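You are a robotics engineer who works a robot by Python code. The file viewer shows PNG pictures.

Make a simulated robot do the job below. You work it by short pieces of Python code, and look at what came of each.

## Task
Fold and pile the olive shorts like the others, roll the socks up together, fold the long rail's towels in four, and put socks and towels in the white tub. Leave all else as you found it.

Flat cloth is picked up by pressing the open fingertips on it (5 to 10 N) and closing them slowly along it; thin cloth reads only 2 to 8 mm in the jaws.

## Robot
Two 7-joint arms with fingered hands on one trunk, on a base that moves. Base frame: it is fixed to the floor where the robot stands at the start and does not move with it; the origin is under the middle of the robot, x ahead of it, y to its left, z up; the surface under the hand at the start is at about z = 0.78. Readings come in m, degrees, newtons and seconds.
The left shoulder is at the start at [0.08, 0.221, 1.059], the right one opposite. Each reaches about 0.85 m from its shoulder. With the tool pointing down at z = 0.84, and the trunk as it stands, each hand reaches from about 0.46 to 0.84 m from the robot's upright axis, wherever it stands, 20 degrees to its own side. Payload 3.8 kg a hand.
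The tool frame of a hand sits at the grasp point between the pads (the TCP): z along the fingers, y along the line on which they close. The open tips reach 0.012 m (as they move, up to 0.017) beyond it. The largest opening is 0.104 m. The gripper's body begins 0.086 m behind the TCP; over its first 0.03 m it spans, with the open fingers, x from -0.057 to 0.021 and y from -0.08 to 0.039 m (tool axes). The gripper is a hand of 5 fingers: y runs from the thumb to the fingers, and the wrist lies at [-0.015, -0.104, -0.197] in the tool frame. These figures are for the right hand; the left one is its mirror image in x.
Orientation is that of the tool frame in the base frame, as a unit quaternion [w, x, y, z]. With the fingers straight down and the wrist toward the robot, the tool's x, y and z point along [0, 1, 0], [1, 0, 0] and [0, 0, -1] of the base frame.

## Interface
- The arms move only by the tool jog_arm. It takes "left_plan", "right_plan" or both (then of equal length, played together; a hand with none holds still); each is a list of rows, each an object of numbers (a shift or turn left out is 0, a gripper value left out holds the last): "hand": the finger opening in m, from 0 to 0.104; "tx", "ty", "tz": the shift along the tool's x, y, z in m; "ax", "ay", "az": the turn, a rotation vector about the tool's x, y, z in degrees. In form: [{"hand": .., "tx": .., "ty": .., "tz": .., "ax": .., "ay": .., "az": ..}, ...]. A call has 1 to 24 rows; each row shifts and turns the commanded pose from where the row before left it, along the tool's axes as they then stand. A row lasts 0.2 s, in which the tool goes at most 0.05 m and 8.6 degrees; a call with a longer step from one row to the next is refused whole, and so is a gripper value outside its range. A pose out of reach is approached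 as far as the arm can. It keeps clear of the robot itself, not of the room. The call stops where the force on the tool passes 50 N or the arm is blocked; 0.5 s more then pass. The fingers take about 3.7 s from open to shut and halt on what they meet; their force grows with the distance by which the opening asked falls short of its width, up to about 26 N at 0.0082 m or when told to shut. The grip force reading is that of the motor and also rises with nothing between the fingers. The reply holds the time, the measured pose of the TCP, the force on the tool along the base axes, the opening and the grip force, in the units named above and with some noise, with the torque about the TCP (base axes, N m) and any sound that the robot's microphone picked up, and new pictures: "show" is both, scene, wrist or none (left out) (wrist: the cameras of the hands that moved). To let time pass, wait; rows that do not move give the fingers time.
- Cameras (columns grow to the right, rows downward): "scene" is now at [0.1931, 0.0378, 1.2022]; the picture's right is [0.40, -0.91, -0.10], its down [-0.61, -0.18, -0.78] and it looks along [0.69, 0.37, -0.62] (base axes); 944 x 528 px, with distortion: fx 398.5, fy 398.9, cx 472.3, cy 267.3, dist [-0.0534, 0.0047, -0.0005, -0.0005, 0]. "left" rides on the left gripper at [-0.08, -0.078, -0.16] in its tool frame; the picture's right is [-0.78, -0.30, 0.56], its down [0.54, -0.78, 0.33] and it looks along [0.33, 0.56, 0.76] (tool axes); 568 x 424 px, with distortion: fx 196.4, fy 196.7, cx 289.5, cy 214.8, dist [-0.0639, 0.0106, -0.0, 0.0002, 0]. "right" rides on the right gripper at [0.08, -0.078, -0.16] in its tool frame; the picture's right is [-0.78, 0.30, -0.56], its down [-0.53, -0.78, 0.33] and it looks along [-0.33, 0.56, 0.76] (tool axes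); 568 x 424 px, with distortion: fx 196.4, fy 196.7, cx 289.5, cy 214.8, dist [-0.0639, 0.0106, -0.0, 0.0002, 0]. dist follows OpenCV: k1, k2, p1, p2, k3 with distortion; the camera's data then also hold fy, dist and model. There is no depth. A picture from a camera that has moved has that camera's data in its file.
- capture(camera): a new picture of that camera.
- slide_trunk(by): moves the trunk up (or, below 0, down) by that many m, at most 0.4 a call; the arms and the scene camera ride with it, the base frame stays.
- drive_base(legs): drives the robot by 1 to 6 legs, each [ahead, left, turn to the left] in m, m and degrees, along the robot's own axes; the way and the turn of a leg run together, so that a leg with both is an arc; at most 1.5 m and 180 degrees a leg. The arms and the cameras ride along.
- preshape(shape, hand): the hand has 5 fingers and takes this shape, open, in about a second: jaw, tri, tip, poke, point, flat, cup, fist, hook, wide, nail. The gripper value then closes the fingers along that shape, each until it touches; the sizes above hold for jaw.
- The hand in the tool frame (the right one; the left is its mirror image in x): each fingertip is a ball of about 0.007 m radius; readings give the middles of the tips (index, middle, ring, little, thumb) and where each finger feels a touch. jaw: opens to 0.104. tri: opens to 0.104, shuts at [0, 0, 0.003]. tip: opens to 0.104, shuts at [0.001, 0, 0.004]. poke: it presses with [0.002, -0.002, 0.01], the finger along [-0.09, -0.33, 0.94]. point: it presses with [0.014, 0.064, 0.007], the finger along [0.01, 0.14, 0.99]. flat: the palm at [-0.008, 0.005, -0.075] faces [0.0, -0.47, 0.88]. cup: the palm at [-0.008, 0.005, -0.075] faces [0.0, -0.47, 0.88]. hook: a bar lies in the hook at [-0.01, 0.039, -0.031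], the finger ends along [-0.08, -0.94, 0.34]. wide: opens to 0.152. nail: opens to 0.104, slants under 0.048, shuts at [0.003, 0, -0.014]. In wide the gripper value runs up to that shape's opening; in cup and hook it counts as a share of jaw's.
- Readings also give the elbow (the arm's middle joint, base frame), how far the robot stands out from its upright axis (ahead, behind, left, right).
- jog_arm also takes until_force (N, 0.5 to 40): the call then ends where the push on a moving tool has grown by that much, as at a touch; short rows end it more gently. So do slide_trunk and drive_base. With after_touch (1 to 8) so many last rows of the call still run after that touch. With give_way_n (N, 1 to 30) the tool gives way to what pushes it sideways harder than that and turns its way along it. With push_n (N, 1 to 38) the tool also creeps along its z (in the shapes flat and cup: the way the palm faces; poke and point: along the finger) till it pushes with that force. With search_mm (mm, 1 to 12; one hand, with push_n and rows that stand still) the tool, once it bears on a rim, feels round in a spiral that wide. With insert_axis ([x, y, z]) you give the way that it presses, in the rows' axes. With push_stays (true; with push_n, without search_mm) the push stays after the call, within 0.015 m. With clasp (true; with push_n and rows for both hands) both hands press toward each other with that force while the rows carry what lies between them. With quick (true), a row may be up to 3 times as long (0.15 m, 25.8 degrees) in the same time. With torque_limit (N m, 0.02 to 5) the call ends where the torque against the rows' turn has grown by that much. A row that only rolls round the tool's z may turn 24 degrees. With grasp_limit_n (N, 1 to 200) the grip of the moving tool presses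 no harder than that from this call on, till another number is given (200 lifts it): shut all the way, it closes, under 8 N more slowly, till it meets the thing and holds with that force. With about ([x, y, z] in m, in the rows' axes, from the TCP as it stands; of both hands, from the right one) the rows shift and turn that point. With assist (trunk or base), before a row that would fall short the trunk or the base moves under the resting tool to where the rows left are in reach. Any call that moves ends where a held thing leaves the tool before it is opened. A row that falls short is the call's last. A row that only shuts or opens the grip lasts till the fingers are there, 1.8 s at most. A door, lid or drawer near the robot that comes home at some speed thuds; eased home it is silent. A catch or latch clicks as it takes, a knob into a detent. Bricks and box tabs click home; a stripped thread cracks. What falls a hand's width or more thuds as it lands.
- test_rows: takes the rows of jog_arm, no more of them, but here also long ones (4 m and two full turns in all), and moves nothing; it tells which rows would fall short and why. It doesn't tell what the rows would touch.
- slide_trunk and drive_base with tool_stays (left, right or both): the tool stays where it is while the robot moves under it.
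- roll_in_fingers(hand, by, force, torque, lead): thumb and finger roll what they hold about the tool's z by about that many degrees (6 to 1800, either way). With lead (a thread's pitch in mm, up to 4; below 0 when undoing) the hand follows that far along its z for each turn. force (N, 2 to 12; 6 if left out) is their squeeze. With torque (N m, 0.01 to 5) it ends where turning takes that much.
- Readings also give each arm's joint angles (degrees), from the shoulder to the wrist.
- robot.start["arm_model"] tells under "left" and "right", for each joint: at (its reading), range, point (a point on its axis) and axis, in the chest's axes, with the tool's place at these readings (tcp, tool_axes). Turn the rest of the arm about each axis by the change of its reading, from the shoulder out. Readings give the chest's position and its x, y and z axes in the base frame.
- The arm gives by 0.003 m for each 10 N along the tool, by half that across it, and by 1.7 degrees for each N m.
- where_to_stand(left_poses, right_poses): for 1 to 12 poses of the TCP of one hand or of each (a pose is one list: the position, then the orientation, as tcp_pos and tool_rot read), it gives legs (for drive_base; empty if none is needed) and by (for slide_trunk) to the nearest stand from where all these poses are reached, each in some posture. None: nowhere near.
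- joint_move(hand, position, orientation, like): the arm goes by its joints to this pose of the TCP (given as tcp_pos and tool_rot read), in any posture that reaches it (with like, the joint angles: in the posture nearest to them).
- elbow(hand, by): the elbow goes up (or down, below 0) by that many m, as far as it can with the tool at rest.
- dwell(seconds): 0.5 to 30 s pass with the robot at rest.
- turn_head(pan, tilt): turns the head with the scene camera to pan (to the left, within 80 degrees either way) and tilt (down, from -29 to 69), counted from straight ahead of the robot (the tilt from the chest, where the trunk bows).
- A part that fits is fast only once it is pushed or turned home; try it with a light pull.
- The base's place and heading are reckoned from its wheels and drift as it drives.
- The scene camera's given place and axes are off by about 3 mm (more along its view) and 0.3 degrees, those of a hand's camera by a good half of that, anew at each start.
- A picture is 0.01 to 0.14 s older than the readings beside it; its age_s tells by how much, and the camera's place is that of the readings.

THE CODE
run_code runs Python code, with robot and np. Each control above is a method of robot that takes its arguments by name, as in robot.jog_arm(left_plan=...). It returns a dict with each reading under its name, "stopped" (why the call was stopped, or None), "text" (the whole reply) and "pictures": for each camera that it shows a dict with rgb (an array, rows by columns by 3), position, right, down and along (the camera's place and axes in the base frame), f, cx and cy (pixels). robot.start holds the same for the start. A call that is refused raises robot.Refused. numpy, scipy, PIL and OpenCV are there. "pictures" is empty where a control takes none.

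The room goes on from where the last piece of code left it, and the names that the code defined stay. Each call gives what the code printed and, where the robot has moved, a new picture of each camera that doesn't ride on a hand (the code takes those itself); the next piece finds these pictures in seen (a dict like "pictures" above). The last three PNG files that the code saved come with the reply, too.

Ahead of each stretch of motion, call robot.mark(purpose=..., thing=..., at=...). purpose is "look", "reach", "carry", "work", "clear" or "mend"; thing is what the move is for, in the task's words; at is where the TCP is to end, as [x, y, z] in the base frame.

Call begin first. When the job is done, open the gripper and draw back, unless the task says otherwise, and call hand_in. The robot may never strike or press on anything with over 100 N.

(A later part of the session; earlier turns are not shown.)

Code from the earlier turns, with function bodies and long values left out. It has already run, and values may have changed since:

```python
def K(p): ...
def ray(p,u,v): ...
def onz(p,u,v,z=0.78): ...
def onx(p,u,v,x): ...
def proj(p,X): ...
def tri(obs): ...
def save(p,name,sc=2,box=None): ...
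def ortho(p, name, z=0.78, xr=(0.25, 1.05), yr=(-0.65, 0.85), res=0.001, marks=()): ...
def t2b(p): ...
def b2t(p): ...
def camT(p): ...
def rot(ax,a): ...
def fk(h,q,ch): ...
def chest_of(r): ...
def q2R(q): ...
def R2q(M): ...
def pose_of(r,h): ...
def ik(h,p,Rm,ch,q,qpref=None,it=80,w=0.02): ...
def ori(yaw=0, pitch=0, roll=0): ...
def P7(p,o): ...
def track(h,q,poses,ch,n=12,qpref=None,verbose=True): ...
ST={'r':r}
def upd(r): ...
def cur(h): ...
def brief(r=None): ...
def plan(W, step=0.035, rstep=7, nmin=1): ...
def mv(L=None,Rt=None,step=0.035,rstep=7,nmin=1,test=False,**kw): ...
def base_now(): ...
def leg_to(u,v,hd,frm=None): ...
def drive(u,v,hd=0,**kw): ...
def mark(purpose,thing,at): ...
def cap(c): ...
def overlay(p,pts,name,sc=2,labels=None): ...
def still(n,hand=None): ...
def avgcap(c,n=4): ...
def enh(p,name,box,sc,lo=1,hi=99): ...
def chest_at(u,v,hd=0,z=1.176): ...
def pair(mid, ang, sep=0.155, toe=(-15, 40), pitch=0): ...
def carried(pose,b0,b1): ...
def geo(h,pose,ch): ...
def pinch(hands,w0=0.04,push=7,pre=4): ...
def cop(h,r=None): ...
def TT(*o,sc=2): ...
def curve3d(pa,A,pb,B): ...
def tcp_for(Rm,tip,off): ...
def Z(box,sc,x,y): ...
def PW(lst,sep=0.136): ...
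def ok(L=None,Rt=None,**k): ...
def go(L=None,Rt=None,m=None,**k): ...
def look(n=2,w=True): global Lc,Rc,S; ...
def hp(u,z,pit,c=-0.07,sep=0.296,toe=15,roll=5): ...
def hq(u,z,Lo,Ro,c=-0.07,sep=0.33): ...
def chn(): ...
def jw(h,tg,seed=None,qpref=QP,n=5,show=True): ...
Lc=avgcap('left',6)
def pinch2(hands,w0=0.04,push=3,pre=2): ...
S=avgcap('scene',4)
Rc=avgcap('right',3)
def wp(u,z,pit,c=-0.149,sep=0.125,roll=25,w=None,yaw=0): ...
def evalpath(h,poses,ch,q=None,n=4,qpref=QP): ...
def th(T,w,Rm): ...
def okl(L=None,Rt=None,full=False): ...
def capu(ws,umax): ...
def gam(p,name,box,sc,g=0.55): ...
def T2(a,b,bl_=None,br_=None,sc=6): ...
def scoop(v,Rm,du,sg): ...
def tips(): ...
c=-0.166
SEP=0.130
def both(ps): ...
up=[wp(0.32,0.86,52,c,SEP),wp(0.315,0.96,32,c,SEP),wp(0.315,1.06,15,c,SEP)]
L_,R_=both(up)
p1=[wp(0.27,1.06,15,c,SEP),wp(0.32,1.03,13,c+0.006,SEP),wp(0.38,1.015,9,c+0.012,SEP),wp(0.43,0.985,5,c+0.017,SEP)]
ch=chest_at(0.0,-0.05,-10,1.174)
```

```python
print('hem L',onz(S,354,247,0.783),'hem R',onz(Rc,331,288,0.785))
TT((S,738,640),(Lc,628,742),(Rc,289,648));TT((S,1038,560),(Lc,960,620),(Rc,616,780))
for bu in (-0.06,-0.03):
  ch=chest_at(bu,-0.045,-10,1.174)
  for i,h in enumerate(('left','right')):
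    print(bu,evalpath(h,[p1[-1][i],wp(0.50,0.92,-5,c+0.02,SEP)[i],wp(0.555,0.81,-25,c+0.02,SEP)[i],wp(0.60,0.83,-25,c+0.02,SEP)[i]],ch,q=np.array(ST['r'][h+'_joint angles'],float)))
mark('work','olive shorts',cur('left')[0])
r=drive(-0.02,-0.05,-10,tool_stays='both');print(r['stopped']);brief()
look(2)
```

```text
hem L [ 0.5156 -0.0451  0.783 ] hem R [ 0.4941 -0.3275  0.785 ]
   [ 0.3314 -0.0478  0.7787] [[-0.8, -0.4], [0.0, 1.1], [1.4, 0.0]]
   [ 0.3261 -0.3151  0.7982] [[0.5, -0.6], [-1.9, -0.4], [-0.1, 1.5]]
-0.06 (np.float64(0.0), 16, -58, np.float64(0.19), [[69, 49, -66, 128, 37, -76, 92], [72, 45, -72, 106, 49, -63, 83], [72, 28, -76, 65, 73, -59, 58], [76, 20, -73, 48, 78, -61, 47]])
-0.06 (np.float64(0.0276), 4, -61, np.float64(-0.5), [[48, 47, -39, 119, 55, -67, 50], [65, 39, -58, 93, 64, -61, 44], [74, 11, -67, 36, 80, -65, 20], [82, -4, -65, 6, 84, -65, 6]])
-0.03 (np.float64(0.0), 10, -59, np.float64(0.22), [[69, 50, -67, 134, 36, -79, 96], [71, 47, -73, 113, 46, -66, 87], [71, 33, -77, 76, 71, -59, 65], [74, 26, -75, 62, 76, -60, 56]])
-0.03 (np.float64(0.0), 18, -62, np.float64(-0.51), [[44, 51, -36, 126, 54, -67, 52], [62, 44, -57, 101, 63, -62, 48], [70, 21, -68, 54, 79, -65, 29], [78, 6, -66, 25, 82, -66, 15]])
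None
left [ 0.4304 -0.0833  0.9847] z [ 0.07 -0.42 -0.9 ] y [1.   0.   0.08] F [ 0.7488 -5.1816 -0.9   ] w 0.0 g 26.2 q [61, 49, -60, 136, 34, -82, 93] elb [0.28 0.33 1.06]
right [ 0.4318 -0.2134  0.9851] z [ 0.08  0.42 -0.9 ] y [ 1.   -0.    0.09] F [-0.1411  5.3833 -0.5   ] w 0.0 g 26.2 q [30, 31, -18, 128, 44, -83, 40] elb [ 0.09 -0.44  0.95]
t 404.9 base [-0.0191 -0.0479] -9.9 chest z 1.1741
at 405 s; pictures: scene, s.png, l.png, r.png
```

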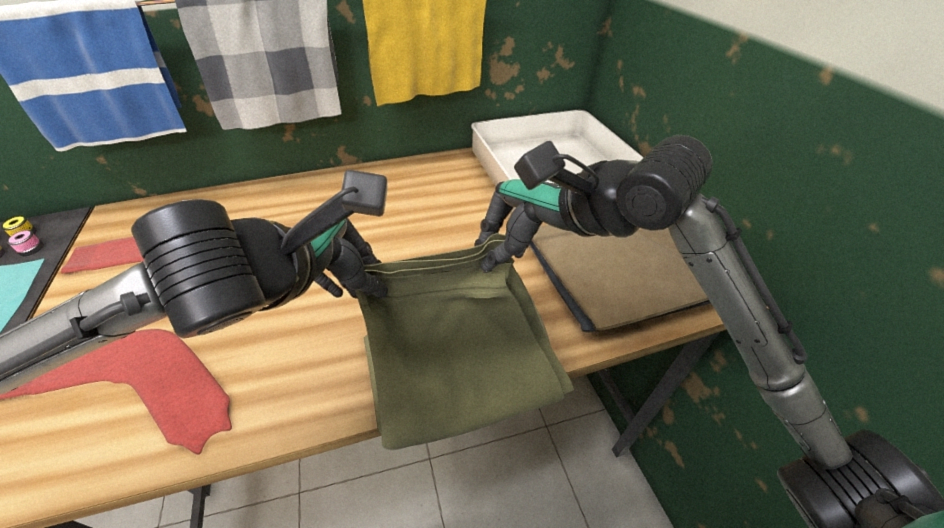

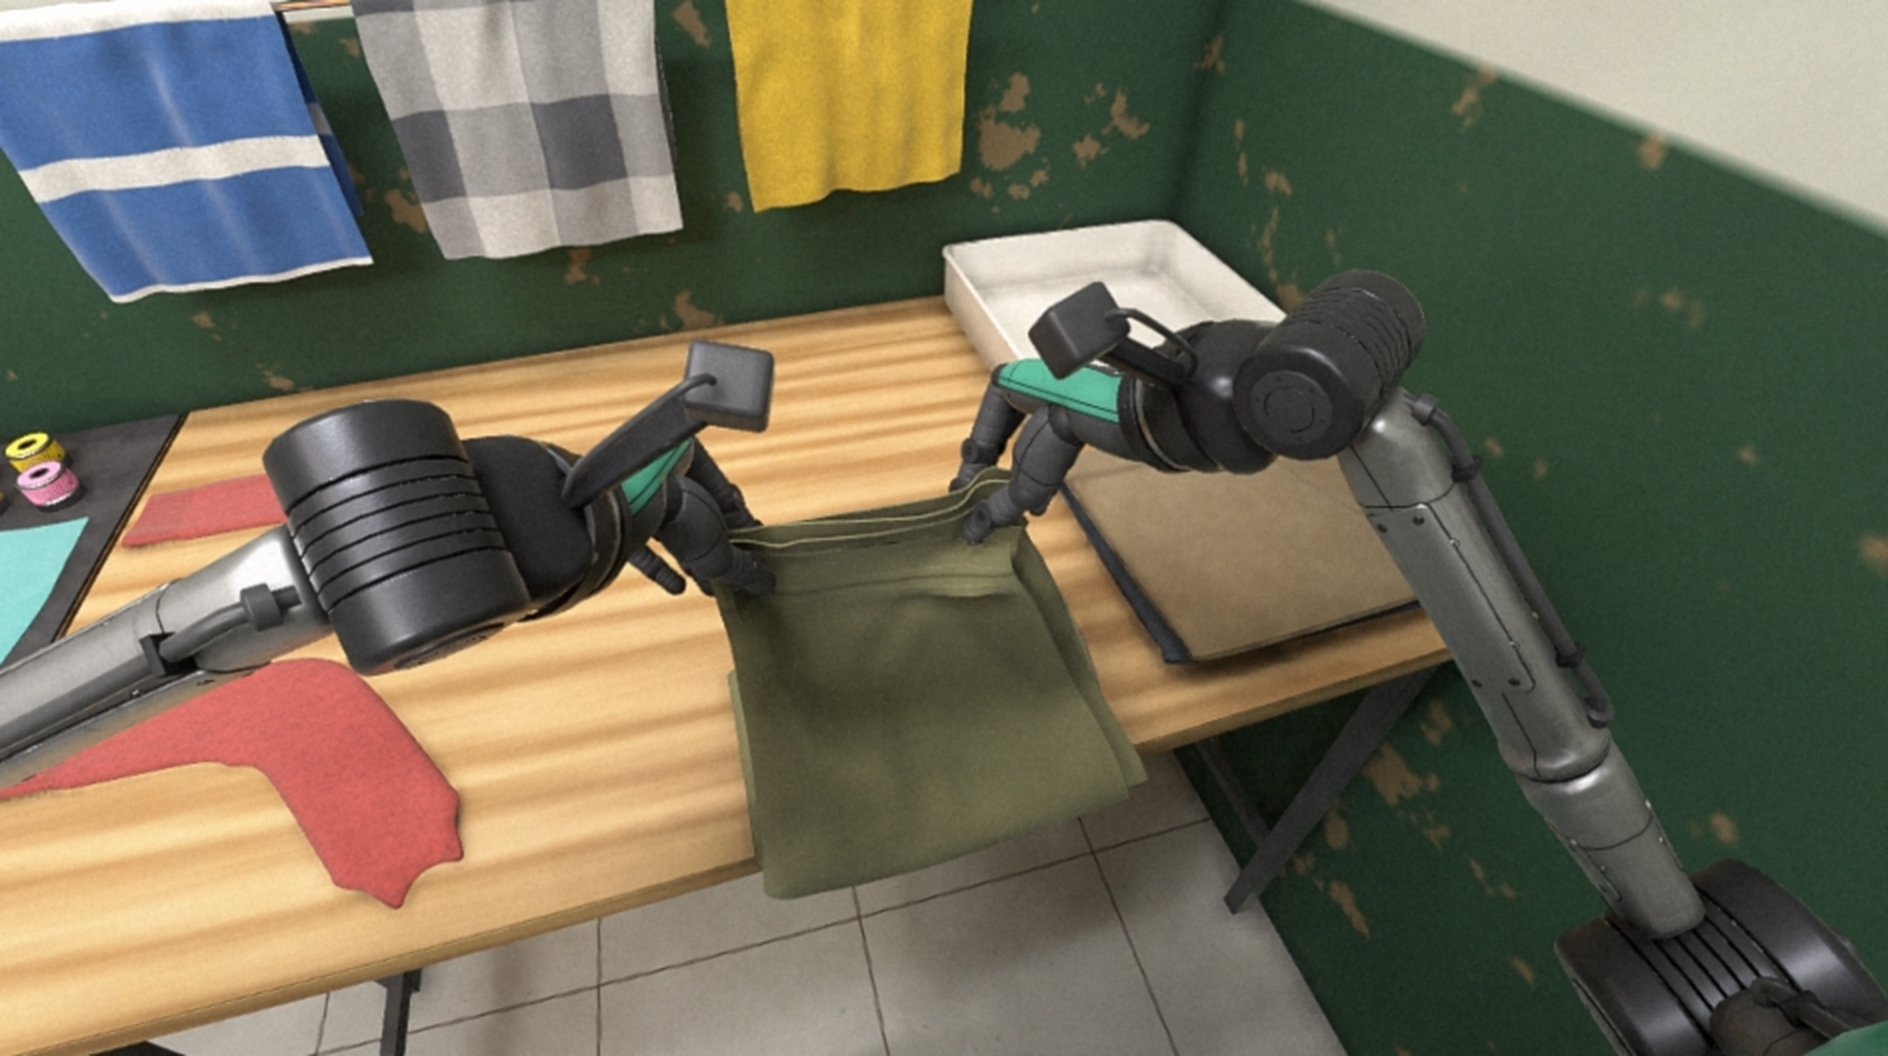

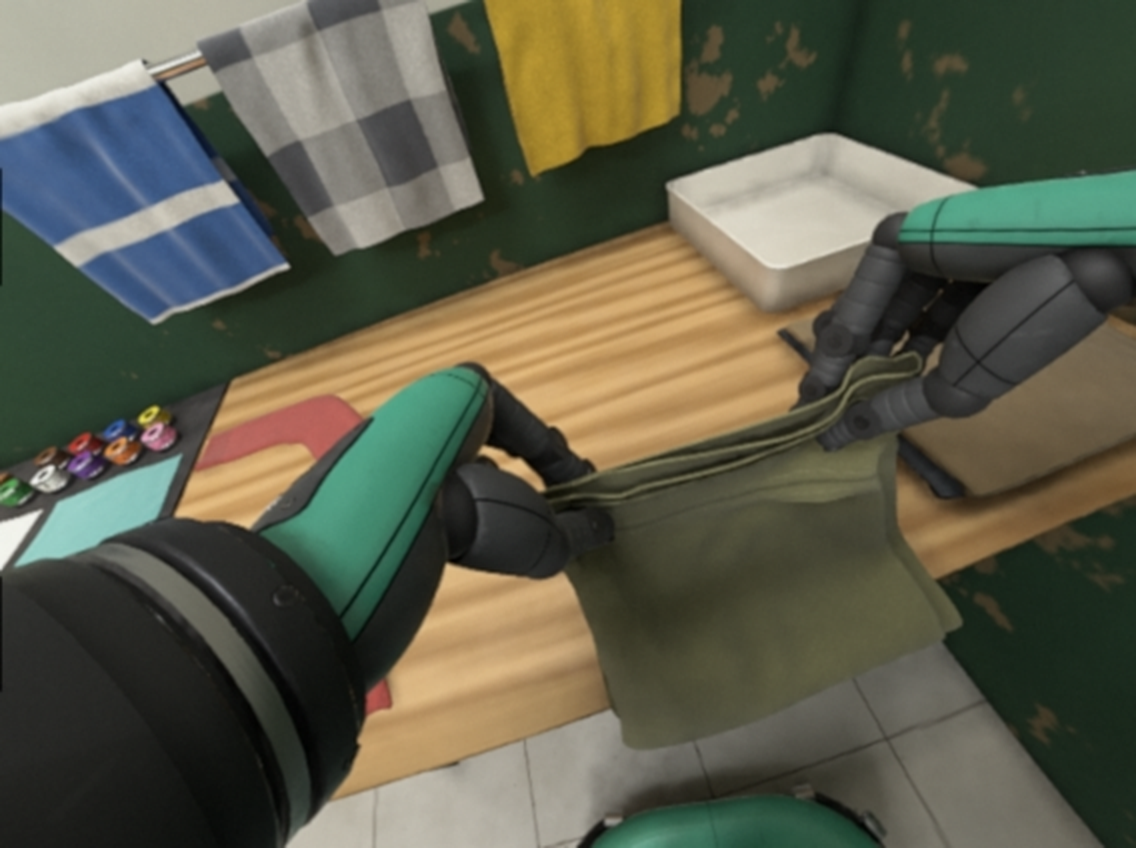

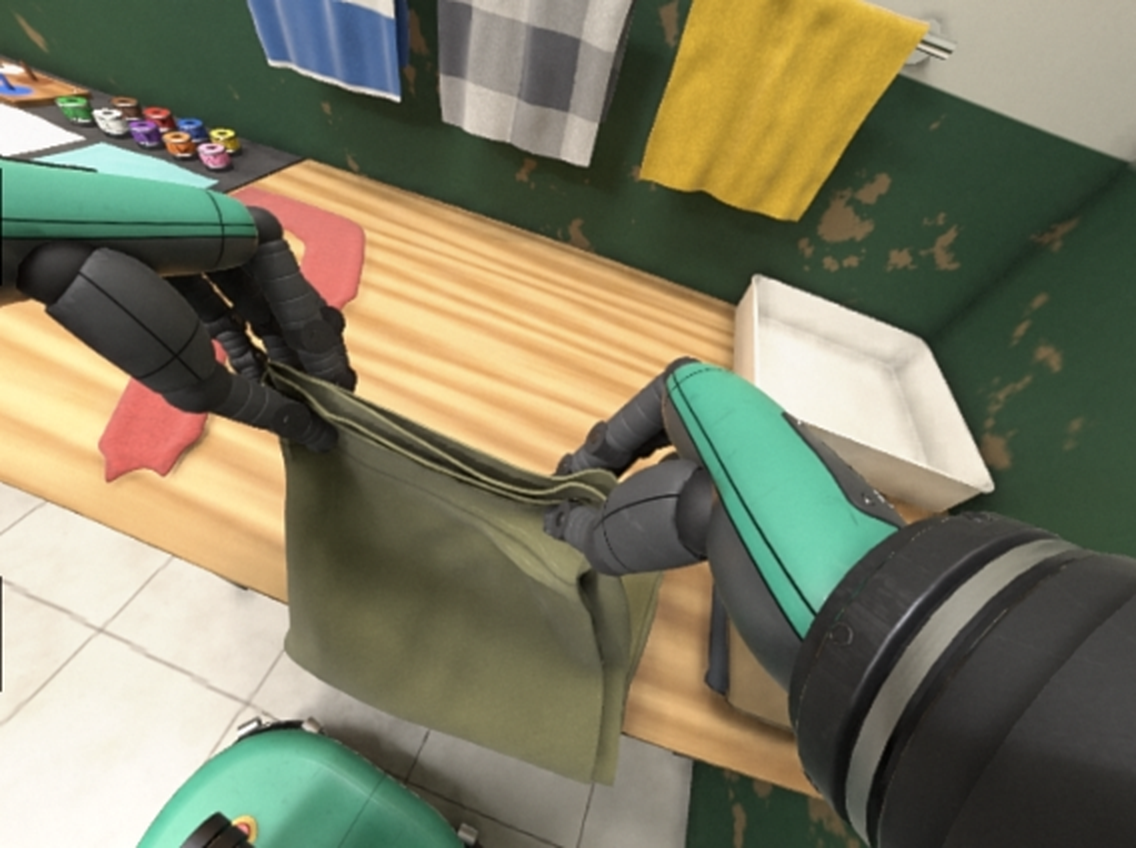

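```python
c2=c+0.031;SEP=0.128
p2=[wp(0.48,0.94,-3,c+0.023,SEP),wp(0.525,0.88,-13,c+0.028,SEP),wp(0.55,0.835,-21,c2,SEP),wp(0.553,0.81,-25,c2,SEP)]
print(okl(*both(p2+[wp(0.605,0.815,-10,c2,SEP),wp(0.60,0.9,0,c2,SEP)])))
r=go(*both(p2),m=('work','olive shorts'),step=0.018,rstep=4.5)
look(2)
```

```text
every row is in reach
left [ 0.5529 -0.071   0.8105] z [-0.38 -0.43 -0.82] y [ 0.91 -0.   -0.42] F [ 0.7682 -1.6703  0.4   ] w 0.0 g 26.1 q [59, 33, -61, 80, 61, -66, 62] elb [0.3  0.26 1.02]
right [ 0.5528 -0.1985  0.8106] z [-0.38  0.42 -0.82] y [ 0.91  0.   -0.42] F [0.3187 2.0146 0.9   ] w 0.0 g 25.7 q [54, 10, -32, 60, 46, -80, 25] elb [ 0.21 -0.35  0.99]
t 408.5 base [-0.0192 -0.0479] -9.9 chest z 1.1743
at 408 s; pictures: scene, s.png, l.png, r.png
```

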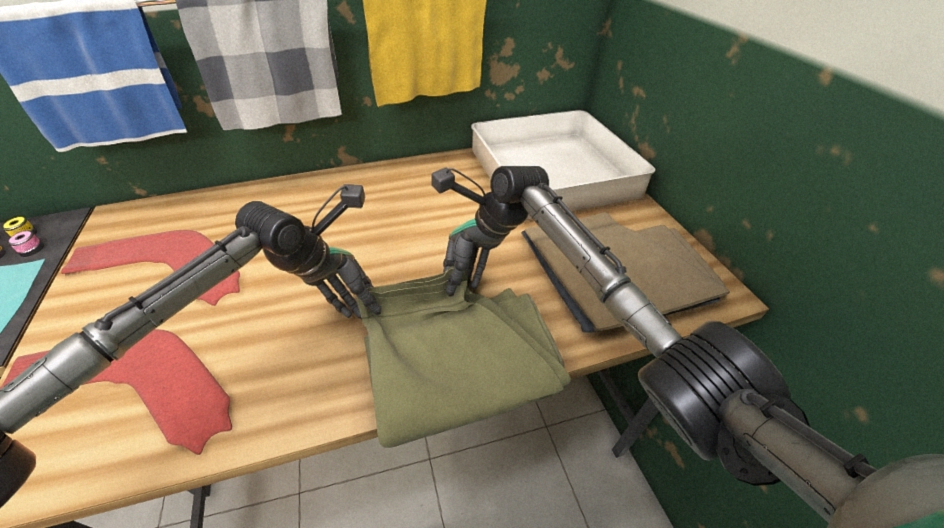

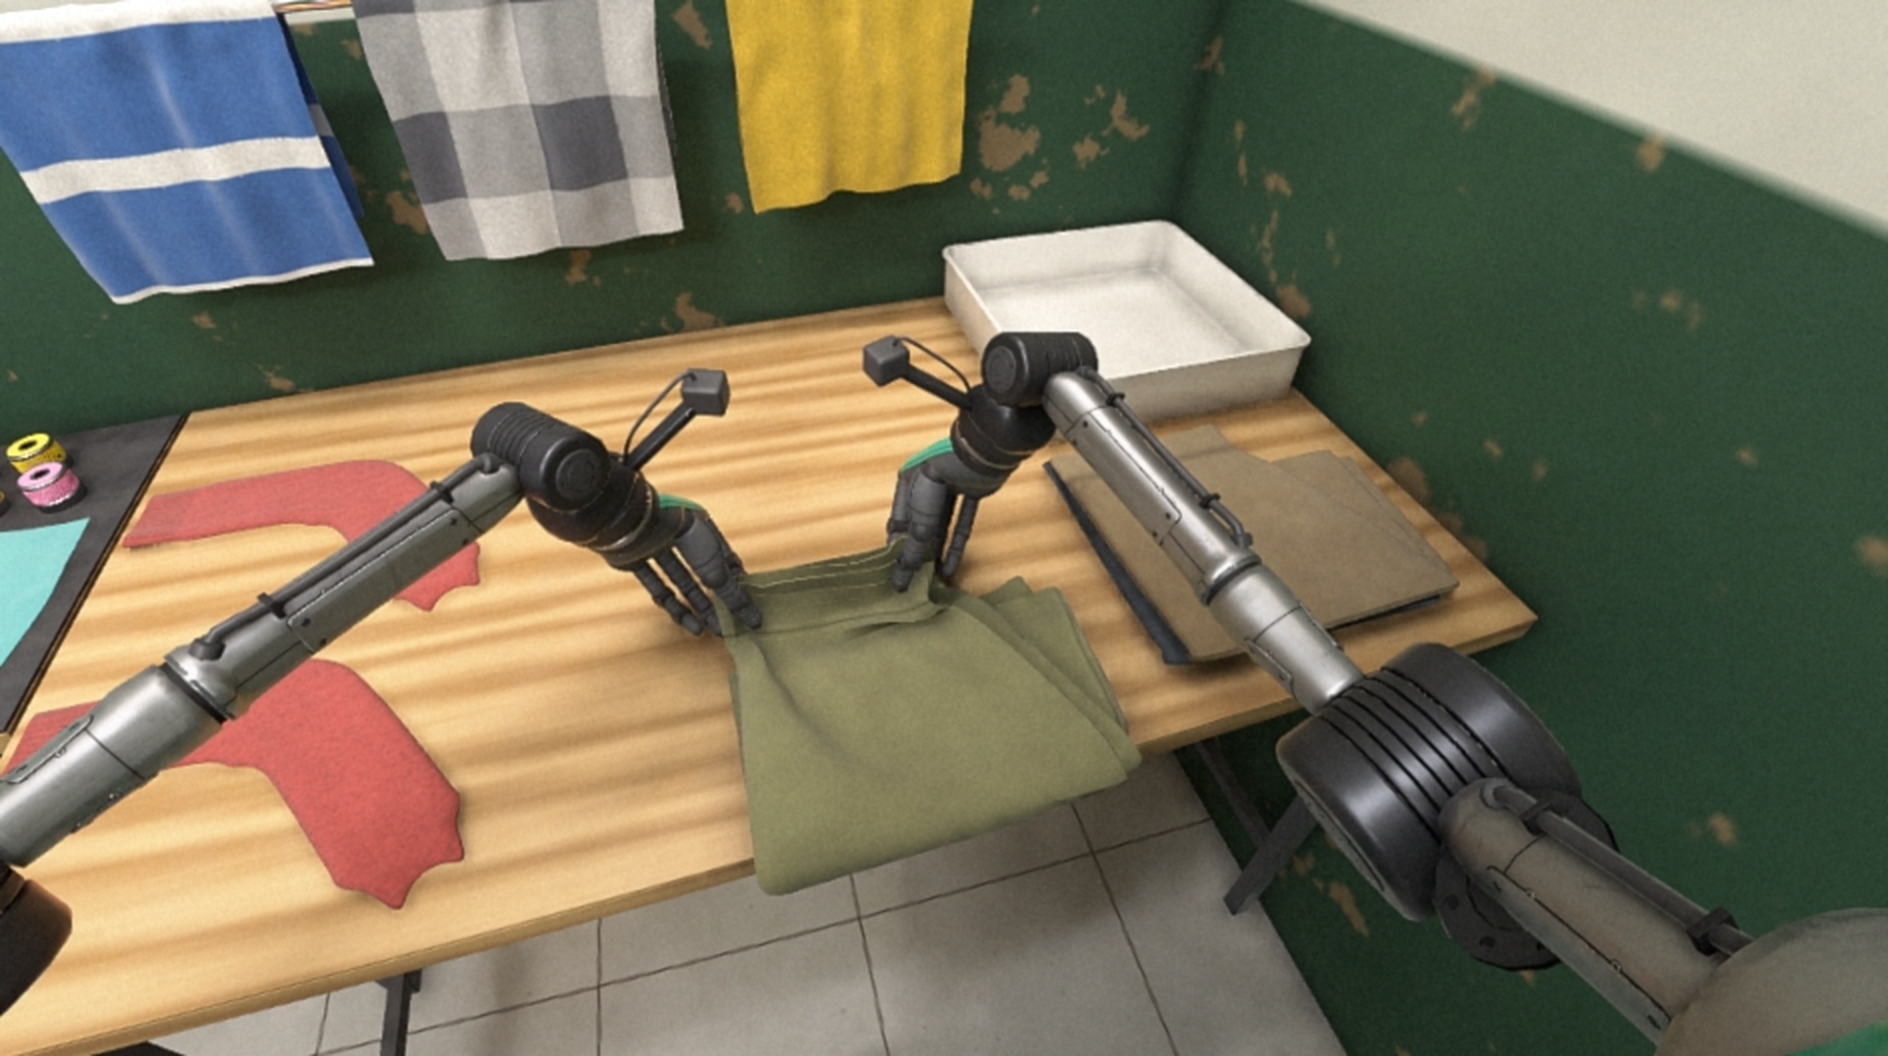

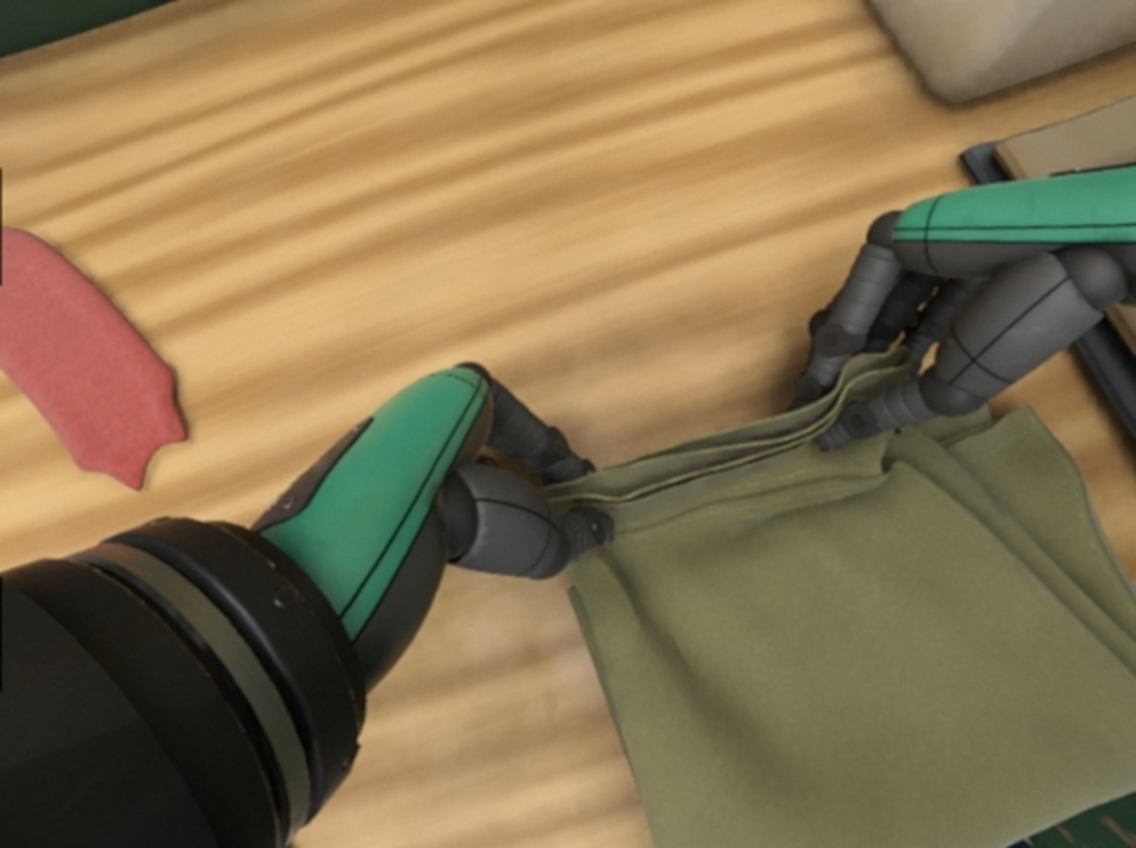

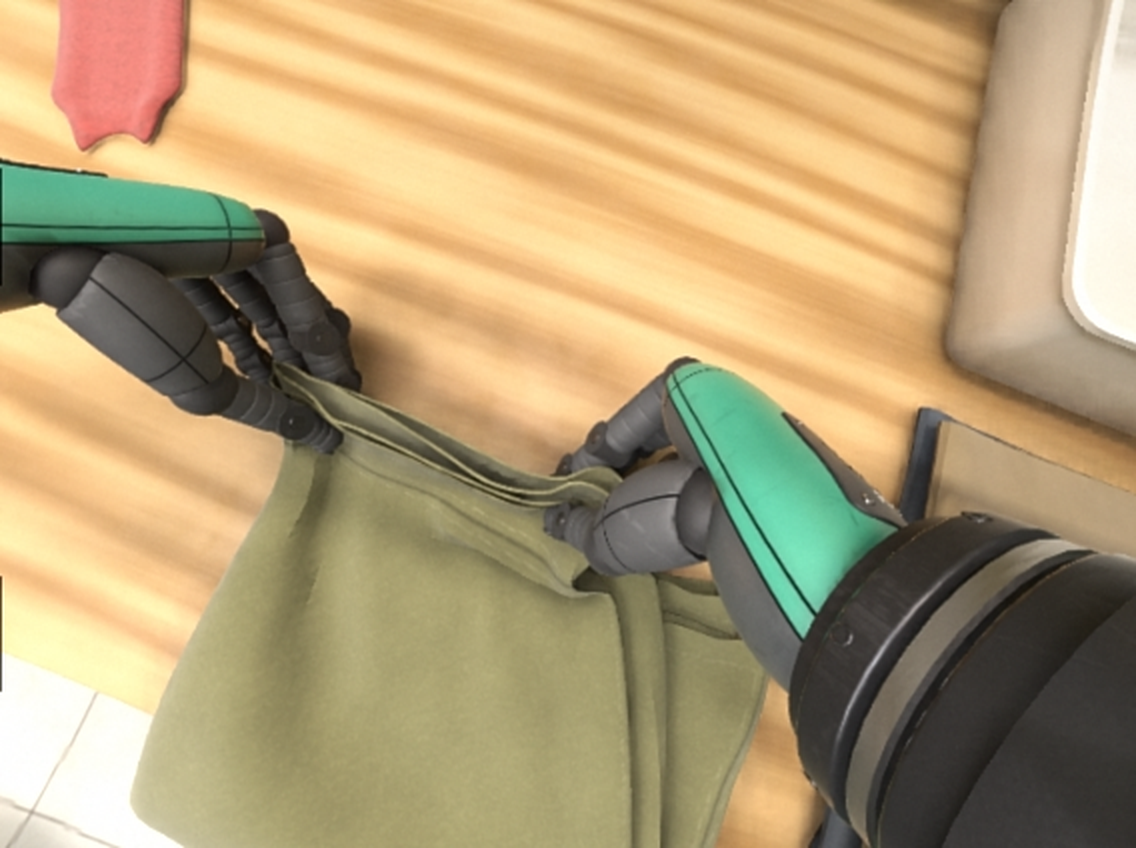

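```python
mark('clear','olive shorts',(0.6,-0.07,0.88))
r=upd(robot.jog_arm(left_plan=still(1,0.028),right_plan=still(1,0.028)))
p3=[wp(0.58,0.806,-15,c2,SEP),wp(0.615,0.806,-8,c2,SEP),wp(0.615,0.87,0,c2,SEP+0.02)]
r=go(*both(p3),m=('clear','olive shorts'),step=0.02,rstep=5)
look(2);ortho(S,'o.png',0.79,(0.25,0.85),(-0.75,0.1),0.0007)
```

```text
STOPPED: stopped in row 6 (right hand): the held thing left the tool; the commanded pose is now the measured one
left [ 0.6138 -0.0704  0.8079] z [-0.13 -0.42 -0.9 ] y [ 0.99 -0.   -0.14] F [ 0.5871 -0.4304  0.2   ] w 0.0294 g 0.0 q [60, 32, -64, 78, 48, -52, 62] elb [0.3  0.25 1.02]
right [ 0.6141 -0.1994  0.808 ] z [-0.12  0.42 -0.9 ] y [ 0.99  0.   -0.14] F [-0.0732  0.6668 -0.1   ] w 0.03 g 0.1 q [54, 8, -31, 55, 44, -62, 16] elb [ 0.21 -0.34  0.99]
t 411.5 base [-0.0192 -0.0479] -9.9 chest z 1.1739
at 411 s; pictures: scene, l.png, r.png, o.png
```

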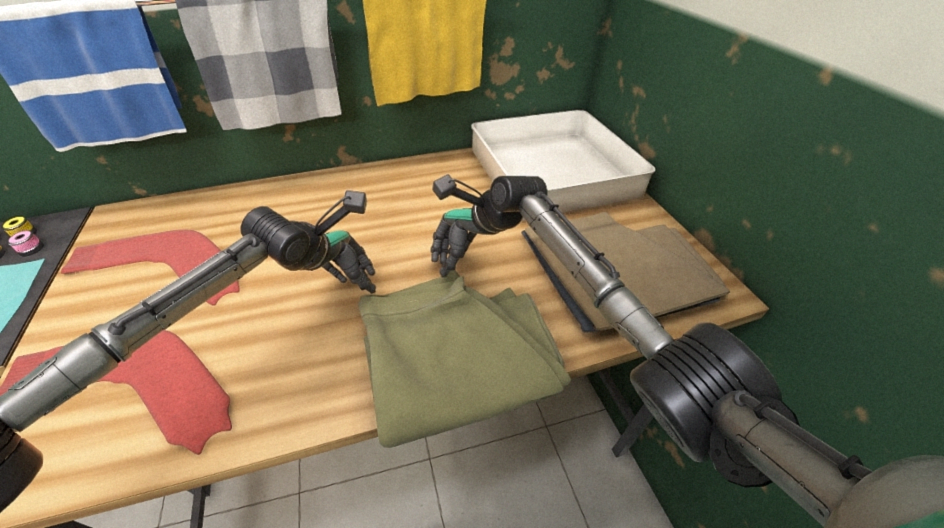

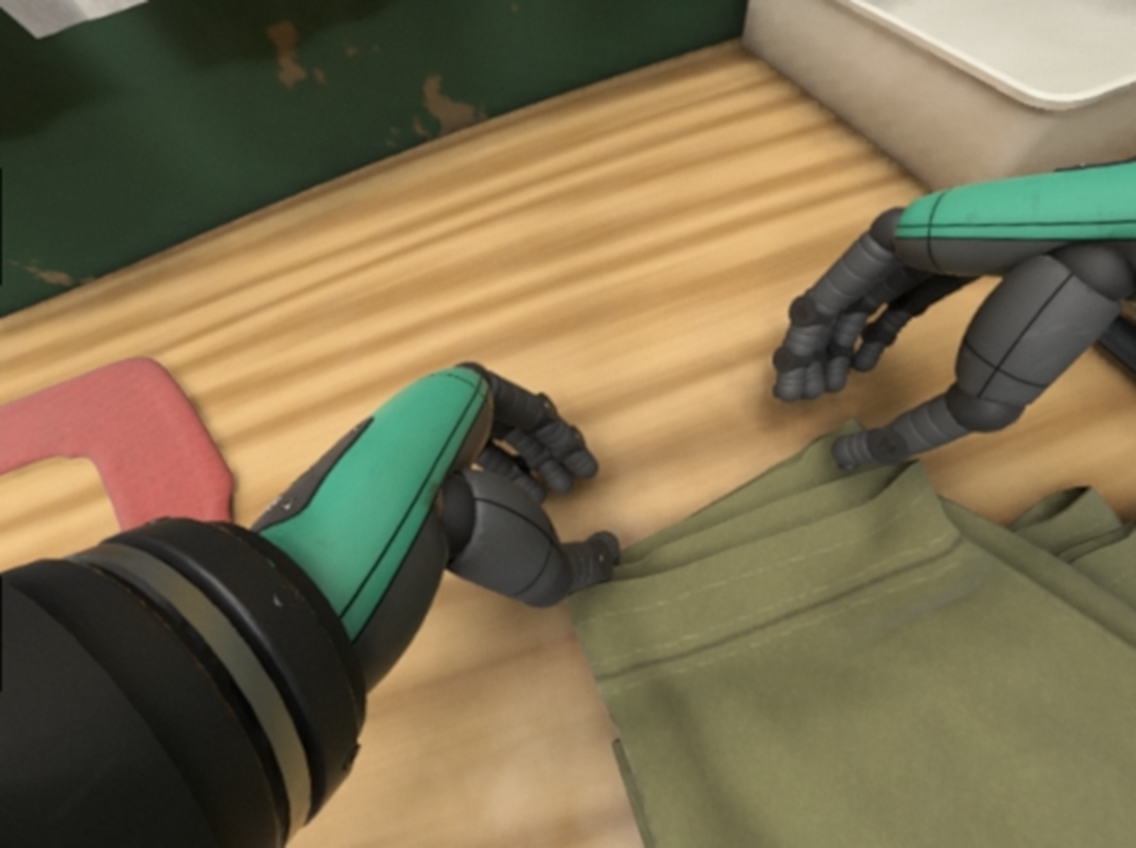

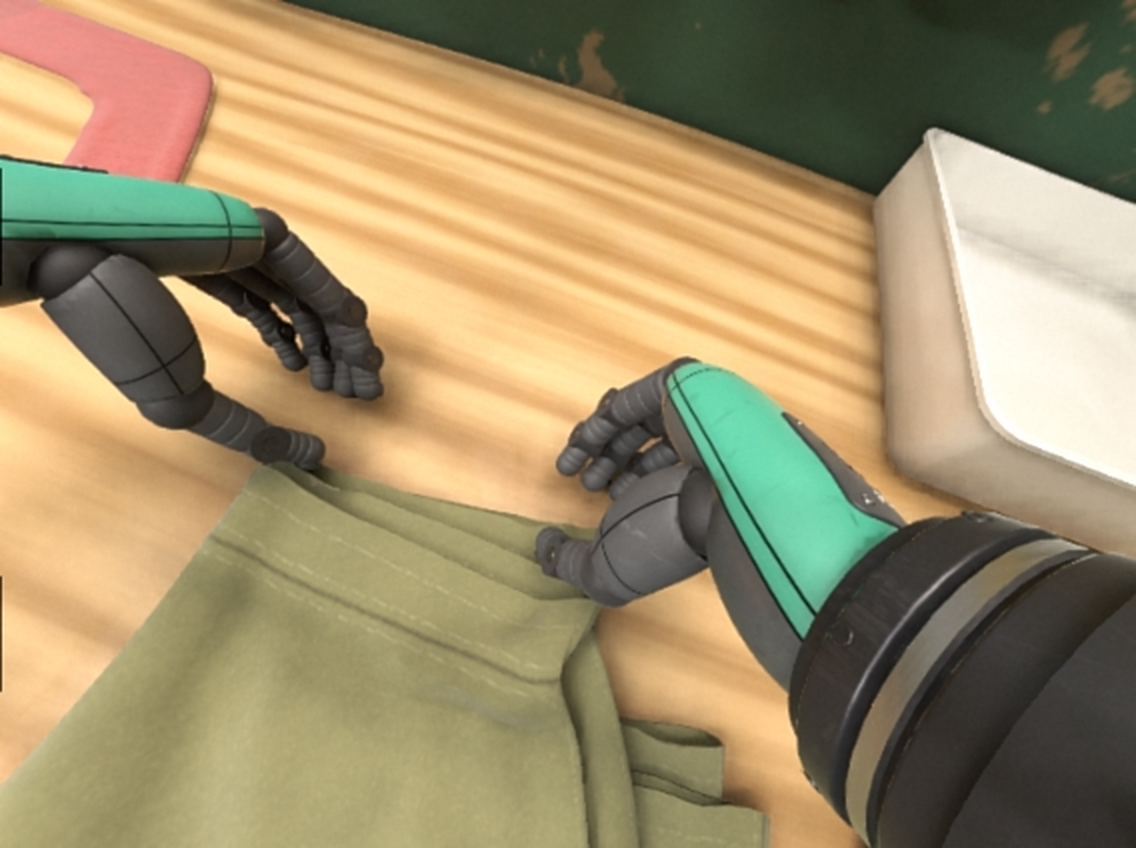

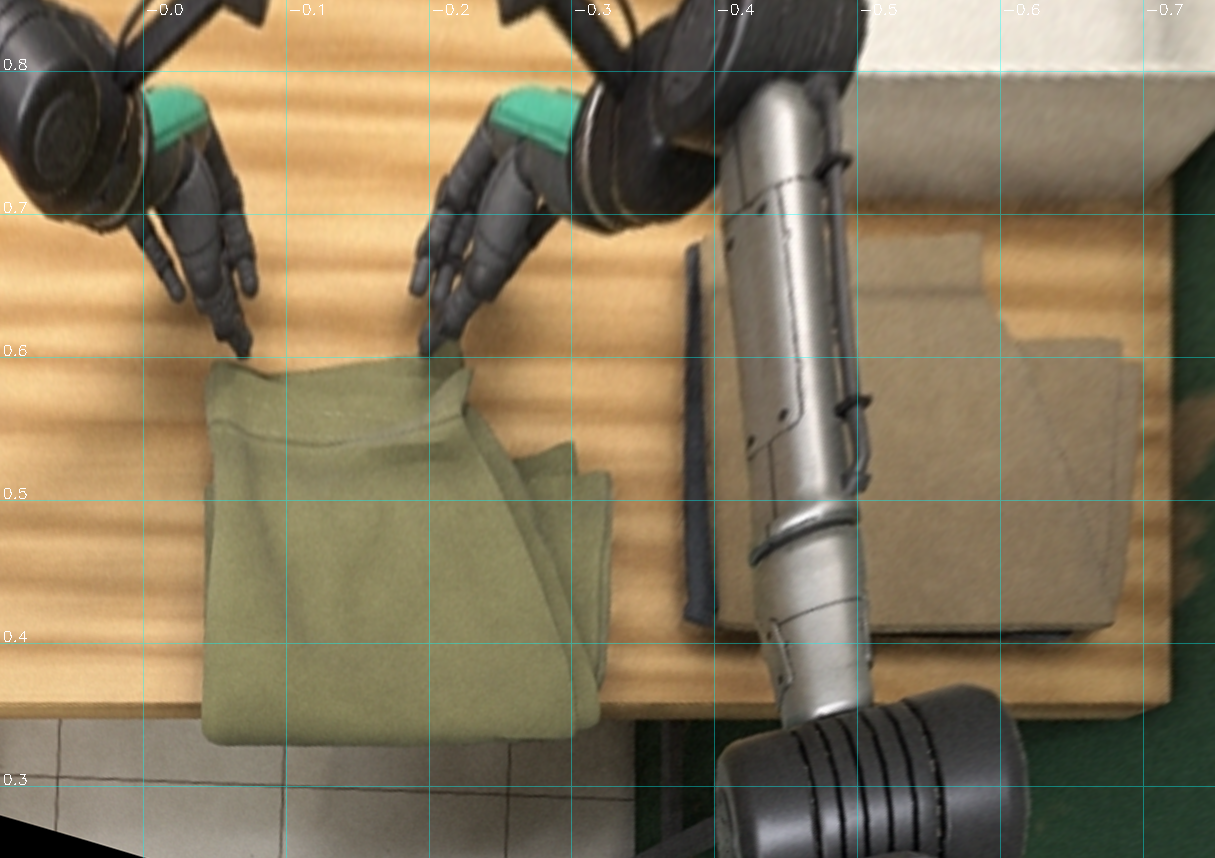

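```python
r=go(*both([wp(0.60,0.875,5,c2-0.02,SEP+0.05)]),m=('clear','olive shorts'),step=0.03)
def np_(u,z,pit,vL,sep=0.194,rl=25,rr=0,w=None,yaw=0):
    a=((u,vL,z),ori(yaw,pit,-rl));b=((u,vL-sep,z),ori(yaw,pit,rr))
    return (a,b) if w is None else (a+(w,),b+(w,))
print('clamp')
for st in [(-0.24,-0.05,-10,1.174),(-0.2,-0.05,-10,1.174),(-0.2,-0.05,-20,1.174)]:
  for pit in (70,58):
    P=[np_(0.29,0.79,pit,-0.068),np_(0.36,0.79,pit,-0.068),np_(0.36,0.92,35,-0.068),np_(0.40,1.08,15,-0.068)]
    for i,h in enumerate(('left','right')): print(st,pit,h,evalpath(h,[p[i] for p in P],chest_at(*st)))
print('lay')
for st in [(0.05,-0.15,-22,1.174),(0.0,-0.2,-22,1.174),(0.05,-0.1,-30,1.174),(0.0,-0.25,-10,1.174),(0.05,-0.2,-22,1.25)]:
    P=[np_(0.67,1.07,10,-0.41),np_(0.55,0.95,25,-0.41),np_(0.425,0.82,45,-0.41),np_(0.36,0.83,45,-0.41)]
    for i,h in enumerate(('left','right')): print(st,h,evalpath(h,[p[i] for p in P],chest_at(*st)))
look(2)
```

```text
left [ 0.6004 -0.0656  0.875 ] z [ 0.08 -0.42 -0.9 ] y [1.   0.   0.09] F [ 0.573   0.1079 -0.1   ] w 0.0294 g 0.1 q [57, 40, -61, 97, 33, -54, 74] elb [0.28 0.29 1.03]
right [ 0.6009 -0.2437  0.8748] z [ 0.08  0.42 -0.9 ] y [1.   0.   0.09] F [-0.2711  0.4201  0.1   ] w 0.03 g 0.0 q [45, 19, -26, 79, 45, -61, 17] elb [ 0.16 -0.39  0.97]
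t 412.7 base [-0.0192 -0.0479] -9.9 chest z 1.174
clamp
(-0.24, -0.05, -10, 1.174) 70 left (np.float64(0.0), 14, -51, np.float64(0.21), [[62, 28, -124, 83, -64, -91, 149], [66, 24, -125, 70, -59, -84, 158], [85, 49, -106, 113, -13, -55, 125], [102, 48, -89, 103, 51, -54, 84]])
(-0.24, -0.05, -10, 1.174) 70 right (np.float64(0.0), 20, -48, np.float64(-0.5), [[65, 32, -123, 81, -63, -86, 145], [67, 23, -124, 66, -58, -80, 152], [92, 46, -109, 106, -3, -49, 102], [110, 37, -96, 88, 62, -55, 53]])
(-0.24, -0.05, -10, 1.174) 58 left (np.float64(0.0), 20, -52, np.float64(0.25), [[61, 36, -115, 94, -60, -79, 145], [65, 32, -115, 82, -57, -72, 152], [79, 50, -99, 113, -13, -54, 121], [99, 47, -84, 103, 50, -56, 82]])
(-0.24, -0.05, -10, 1.174) 58 right (np.float64(0.0), 32, -49, np.float64(-0.5), [[64, 41, -114, 93, -59, -72, 135], [67, 32, -114, 78, -55, -65, 140], [85, 47, -101, 106, -3, -49, 96], [106, 37, -91, 88, 59, -58, 51]])
(-0.2, -0.05, -10, 1.174) 70 left (np.float64(0.0), 19, -56, np.float64(0.23), [[60, 30, -125, 89, -66, -95, 145], [65, 26, -125, 78, -61, -89, 153], [83, 51, -106, 120, -15, -61, 124], [101, 51, -86, 112, 49, -59, 88]])
(-0.2, -0.05, -10, 1.174) 70 right (np.float64(0.0), 23, -52, np.float64(-0.52), [[63, 36, -124, 88, -66, -90, 141], [66, 28, -124, 75, -60, -84, 147], [91, 51, -109, 115, -6, -54, 101], [109, 43, -94, 99, 59, -59, 56]])
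(-0.2, -0.05, -10, 1.174) 58 left (np.float64(0.0), 22, -57, np.float64(0.26), [[59, 37, -117, 99, -61, -84, 141], [64, 34, -116, 89, -57, -77, 148], [78, 52, -100, 120, -16, -60, 120], [97, 51, -82, 112, 48, -61, 87]])
(-0.2, -0.05, -10, 1.174) 58 right (np.float64(0.0), 29, -53, np.float64(-0.52), [[62, 44, -115, 99, -61, -76, 133], [66, 37, -115, 87, -56, -69, 137], [84, 52, -101, 115, -6, -53, 97], [105, 43, -89, 99, 57, -62, 55]])
(-0.2, -0.05, -20, 1.174) 70 left (np.float64(0.0), 13, -59, np.float64(0.22), [[58, 39, -123, 94, -66, -102, 144], [62, 37, -123, 85, -61, -95, 151], [82, 65, -108, 128, -18, -64, 126], [101, 67, -86, 121, 48, -62, 90]])
(-0.2, -0.05, -20, 1.174) 70 right (np.float64(0.0), 21, -48, np.float64(-0.5), [[66, 25, -126, 82, -66, -84, 144], [68, 16, -126, 66, -60, -78, 151], [92, 36, -110, 106, -3, -49, 102], [110, 28, -96, 89, 63, -54, 53]])
(-0.2, -0.05, -20, 1.174) 58 left (np.float64(0.0), 14, -59, np.float64(0.26), [[56, 46, -117, 104, -61, -91, 142], [62, 45, -116, 96, -57, -83, 148], [77, 66, -102, 128, -18, -64, 124], [97, 67, -82, 121, 48, -63, 89]])
(-0.2, -0.05, -20, 1.174) 58 right (np.float64(0.0), 31, -49, np.float64(-0.5), [[65, 34, -116, 93, -61, -69, 134], [68, 24, -116, 78, -57, -64, 139], [86, 38, -102, 106, -3, -49, 95], [106, 28, -91, 89, 60, -57, 51]])
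lay
(0.05, -0.15, -22, 1.174) left (np.float64(0.0), 3, -73, np.float64(-0.07), [[93, 21, -76, 82, 40, -73, 91], [79, 21, -90, 106, 6, -85, 115], [61, 5, -112, 94, -30, -103, 127], [56, 0, -114, 97, -33, -112, 124]])
(0.05, -0.15, -22, 1.174) right (np.float64(0.0), 31, 12, np.float64(-0.66), [[95, 29, -69, 52, 77, -57, -2], [73, 65, -75, 100, 54, -26, 28], [-11, 48, -6, 105, -18, 8, 60], [-31, 51, 8, 113, 2, 12, 43]])
(0.0, -0.2, -22, 1.174) left (np.float64(0.0), 9, -67, np.float64(-0.05), [[93, 28, -76, 80, 44, -67, 84], [77, 32, -87, 109, 6, -77, 111], [59, 19, -108, 102, -37, -96, 126], [56, 14, -110, 106, -39, -106, 122]])
(0.0, -0.2, -22, 1.174) right (np.float64(0.0), 29, 2, np.float64(-0.7), [[97, 14, -68, 34, 75, -56, -4], [75, 53, -76, 95, 45, -31, 37], [0, 44, -18, 104, -34, -1, 73], [-18, 46, -4, 115, -12, 2, 51]])
(0.05, -0.1, -30, 1.174) left (np.float64(0.0), 2, -75, np.float64(-0.08), [[93, 23, -76, 81, 39, -75, 94], [80, 22, -90, 102, 7, -88, 117], [62, 3, -111, 88, -25, -106, 129], [58, -3, -111, 90, -29, -113, 125]])
(0.05, -0.1, -30, 1.174) right (np.float64(0.1685), 2, -52, np.float64(-0.53), [[102, 1, -64, 4, 88, -56, -33], [87, 11, -41, 4, 96, -53, -65], [55, 21, -1, 4, 121, -70, -124], [51, 26, 4, 4, 119, -81, -124]])
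(0.0, -0.25, -10, 1.174) left (np.float64(0.0), 19, -62, np.float64(-0.03), [[93, 17, -76, 74, 47, -62, 78], [76, 26, -87, 107, 6, -70, 106], [56, 19, -107, 103, -42, -87, 123], [54, 16, -111, 110, -45, -96, 119]])
(0.0, -0.25, -10, 1.174) right (np.float64(0.0), 19, -32, np.float64(-0.77), [[96, 40, -75, 67, 70, -58, 19], [76, 71, -80, 111, 30, -36, 60], [42, 79, -87, 116, -66, -47, 136], [48, 88, -101, 125, -73, -54, 139]])
(0.05, -0.2, -22, 1.25) left (np.float64(0.0), 11, -64, np.float64(-0.07), [[80, 28, -79, 85, 35, -64, 93], [63, 28, -92, 104, -5, -77, 118], [46, 11, -112, 85, -40, -95, 134], [44, 6, -116, 89, -40, -104, 132]])
(0.05, -0.2, -22, 1.25) right (np.float64(0.0), 43, 15, np.float64(-0.68), [[84, 25, -75, 51, 75, -48, 4], [61, 55, -78, 94, 32, -22, 46], [-9, 33, -13, 92, -21, 13, 50], [-23, 41, -8, 101, 2, 15, 31]])
at 413 s; pictures: scene, s.png, l.png, r.png
```

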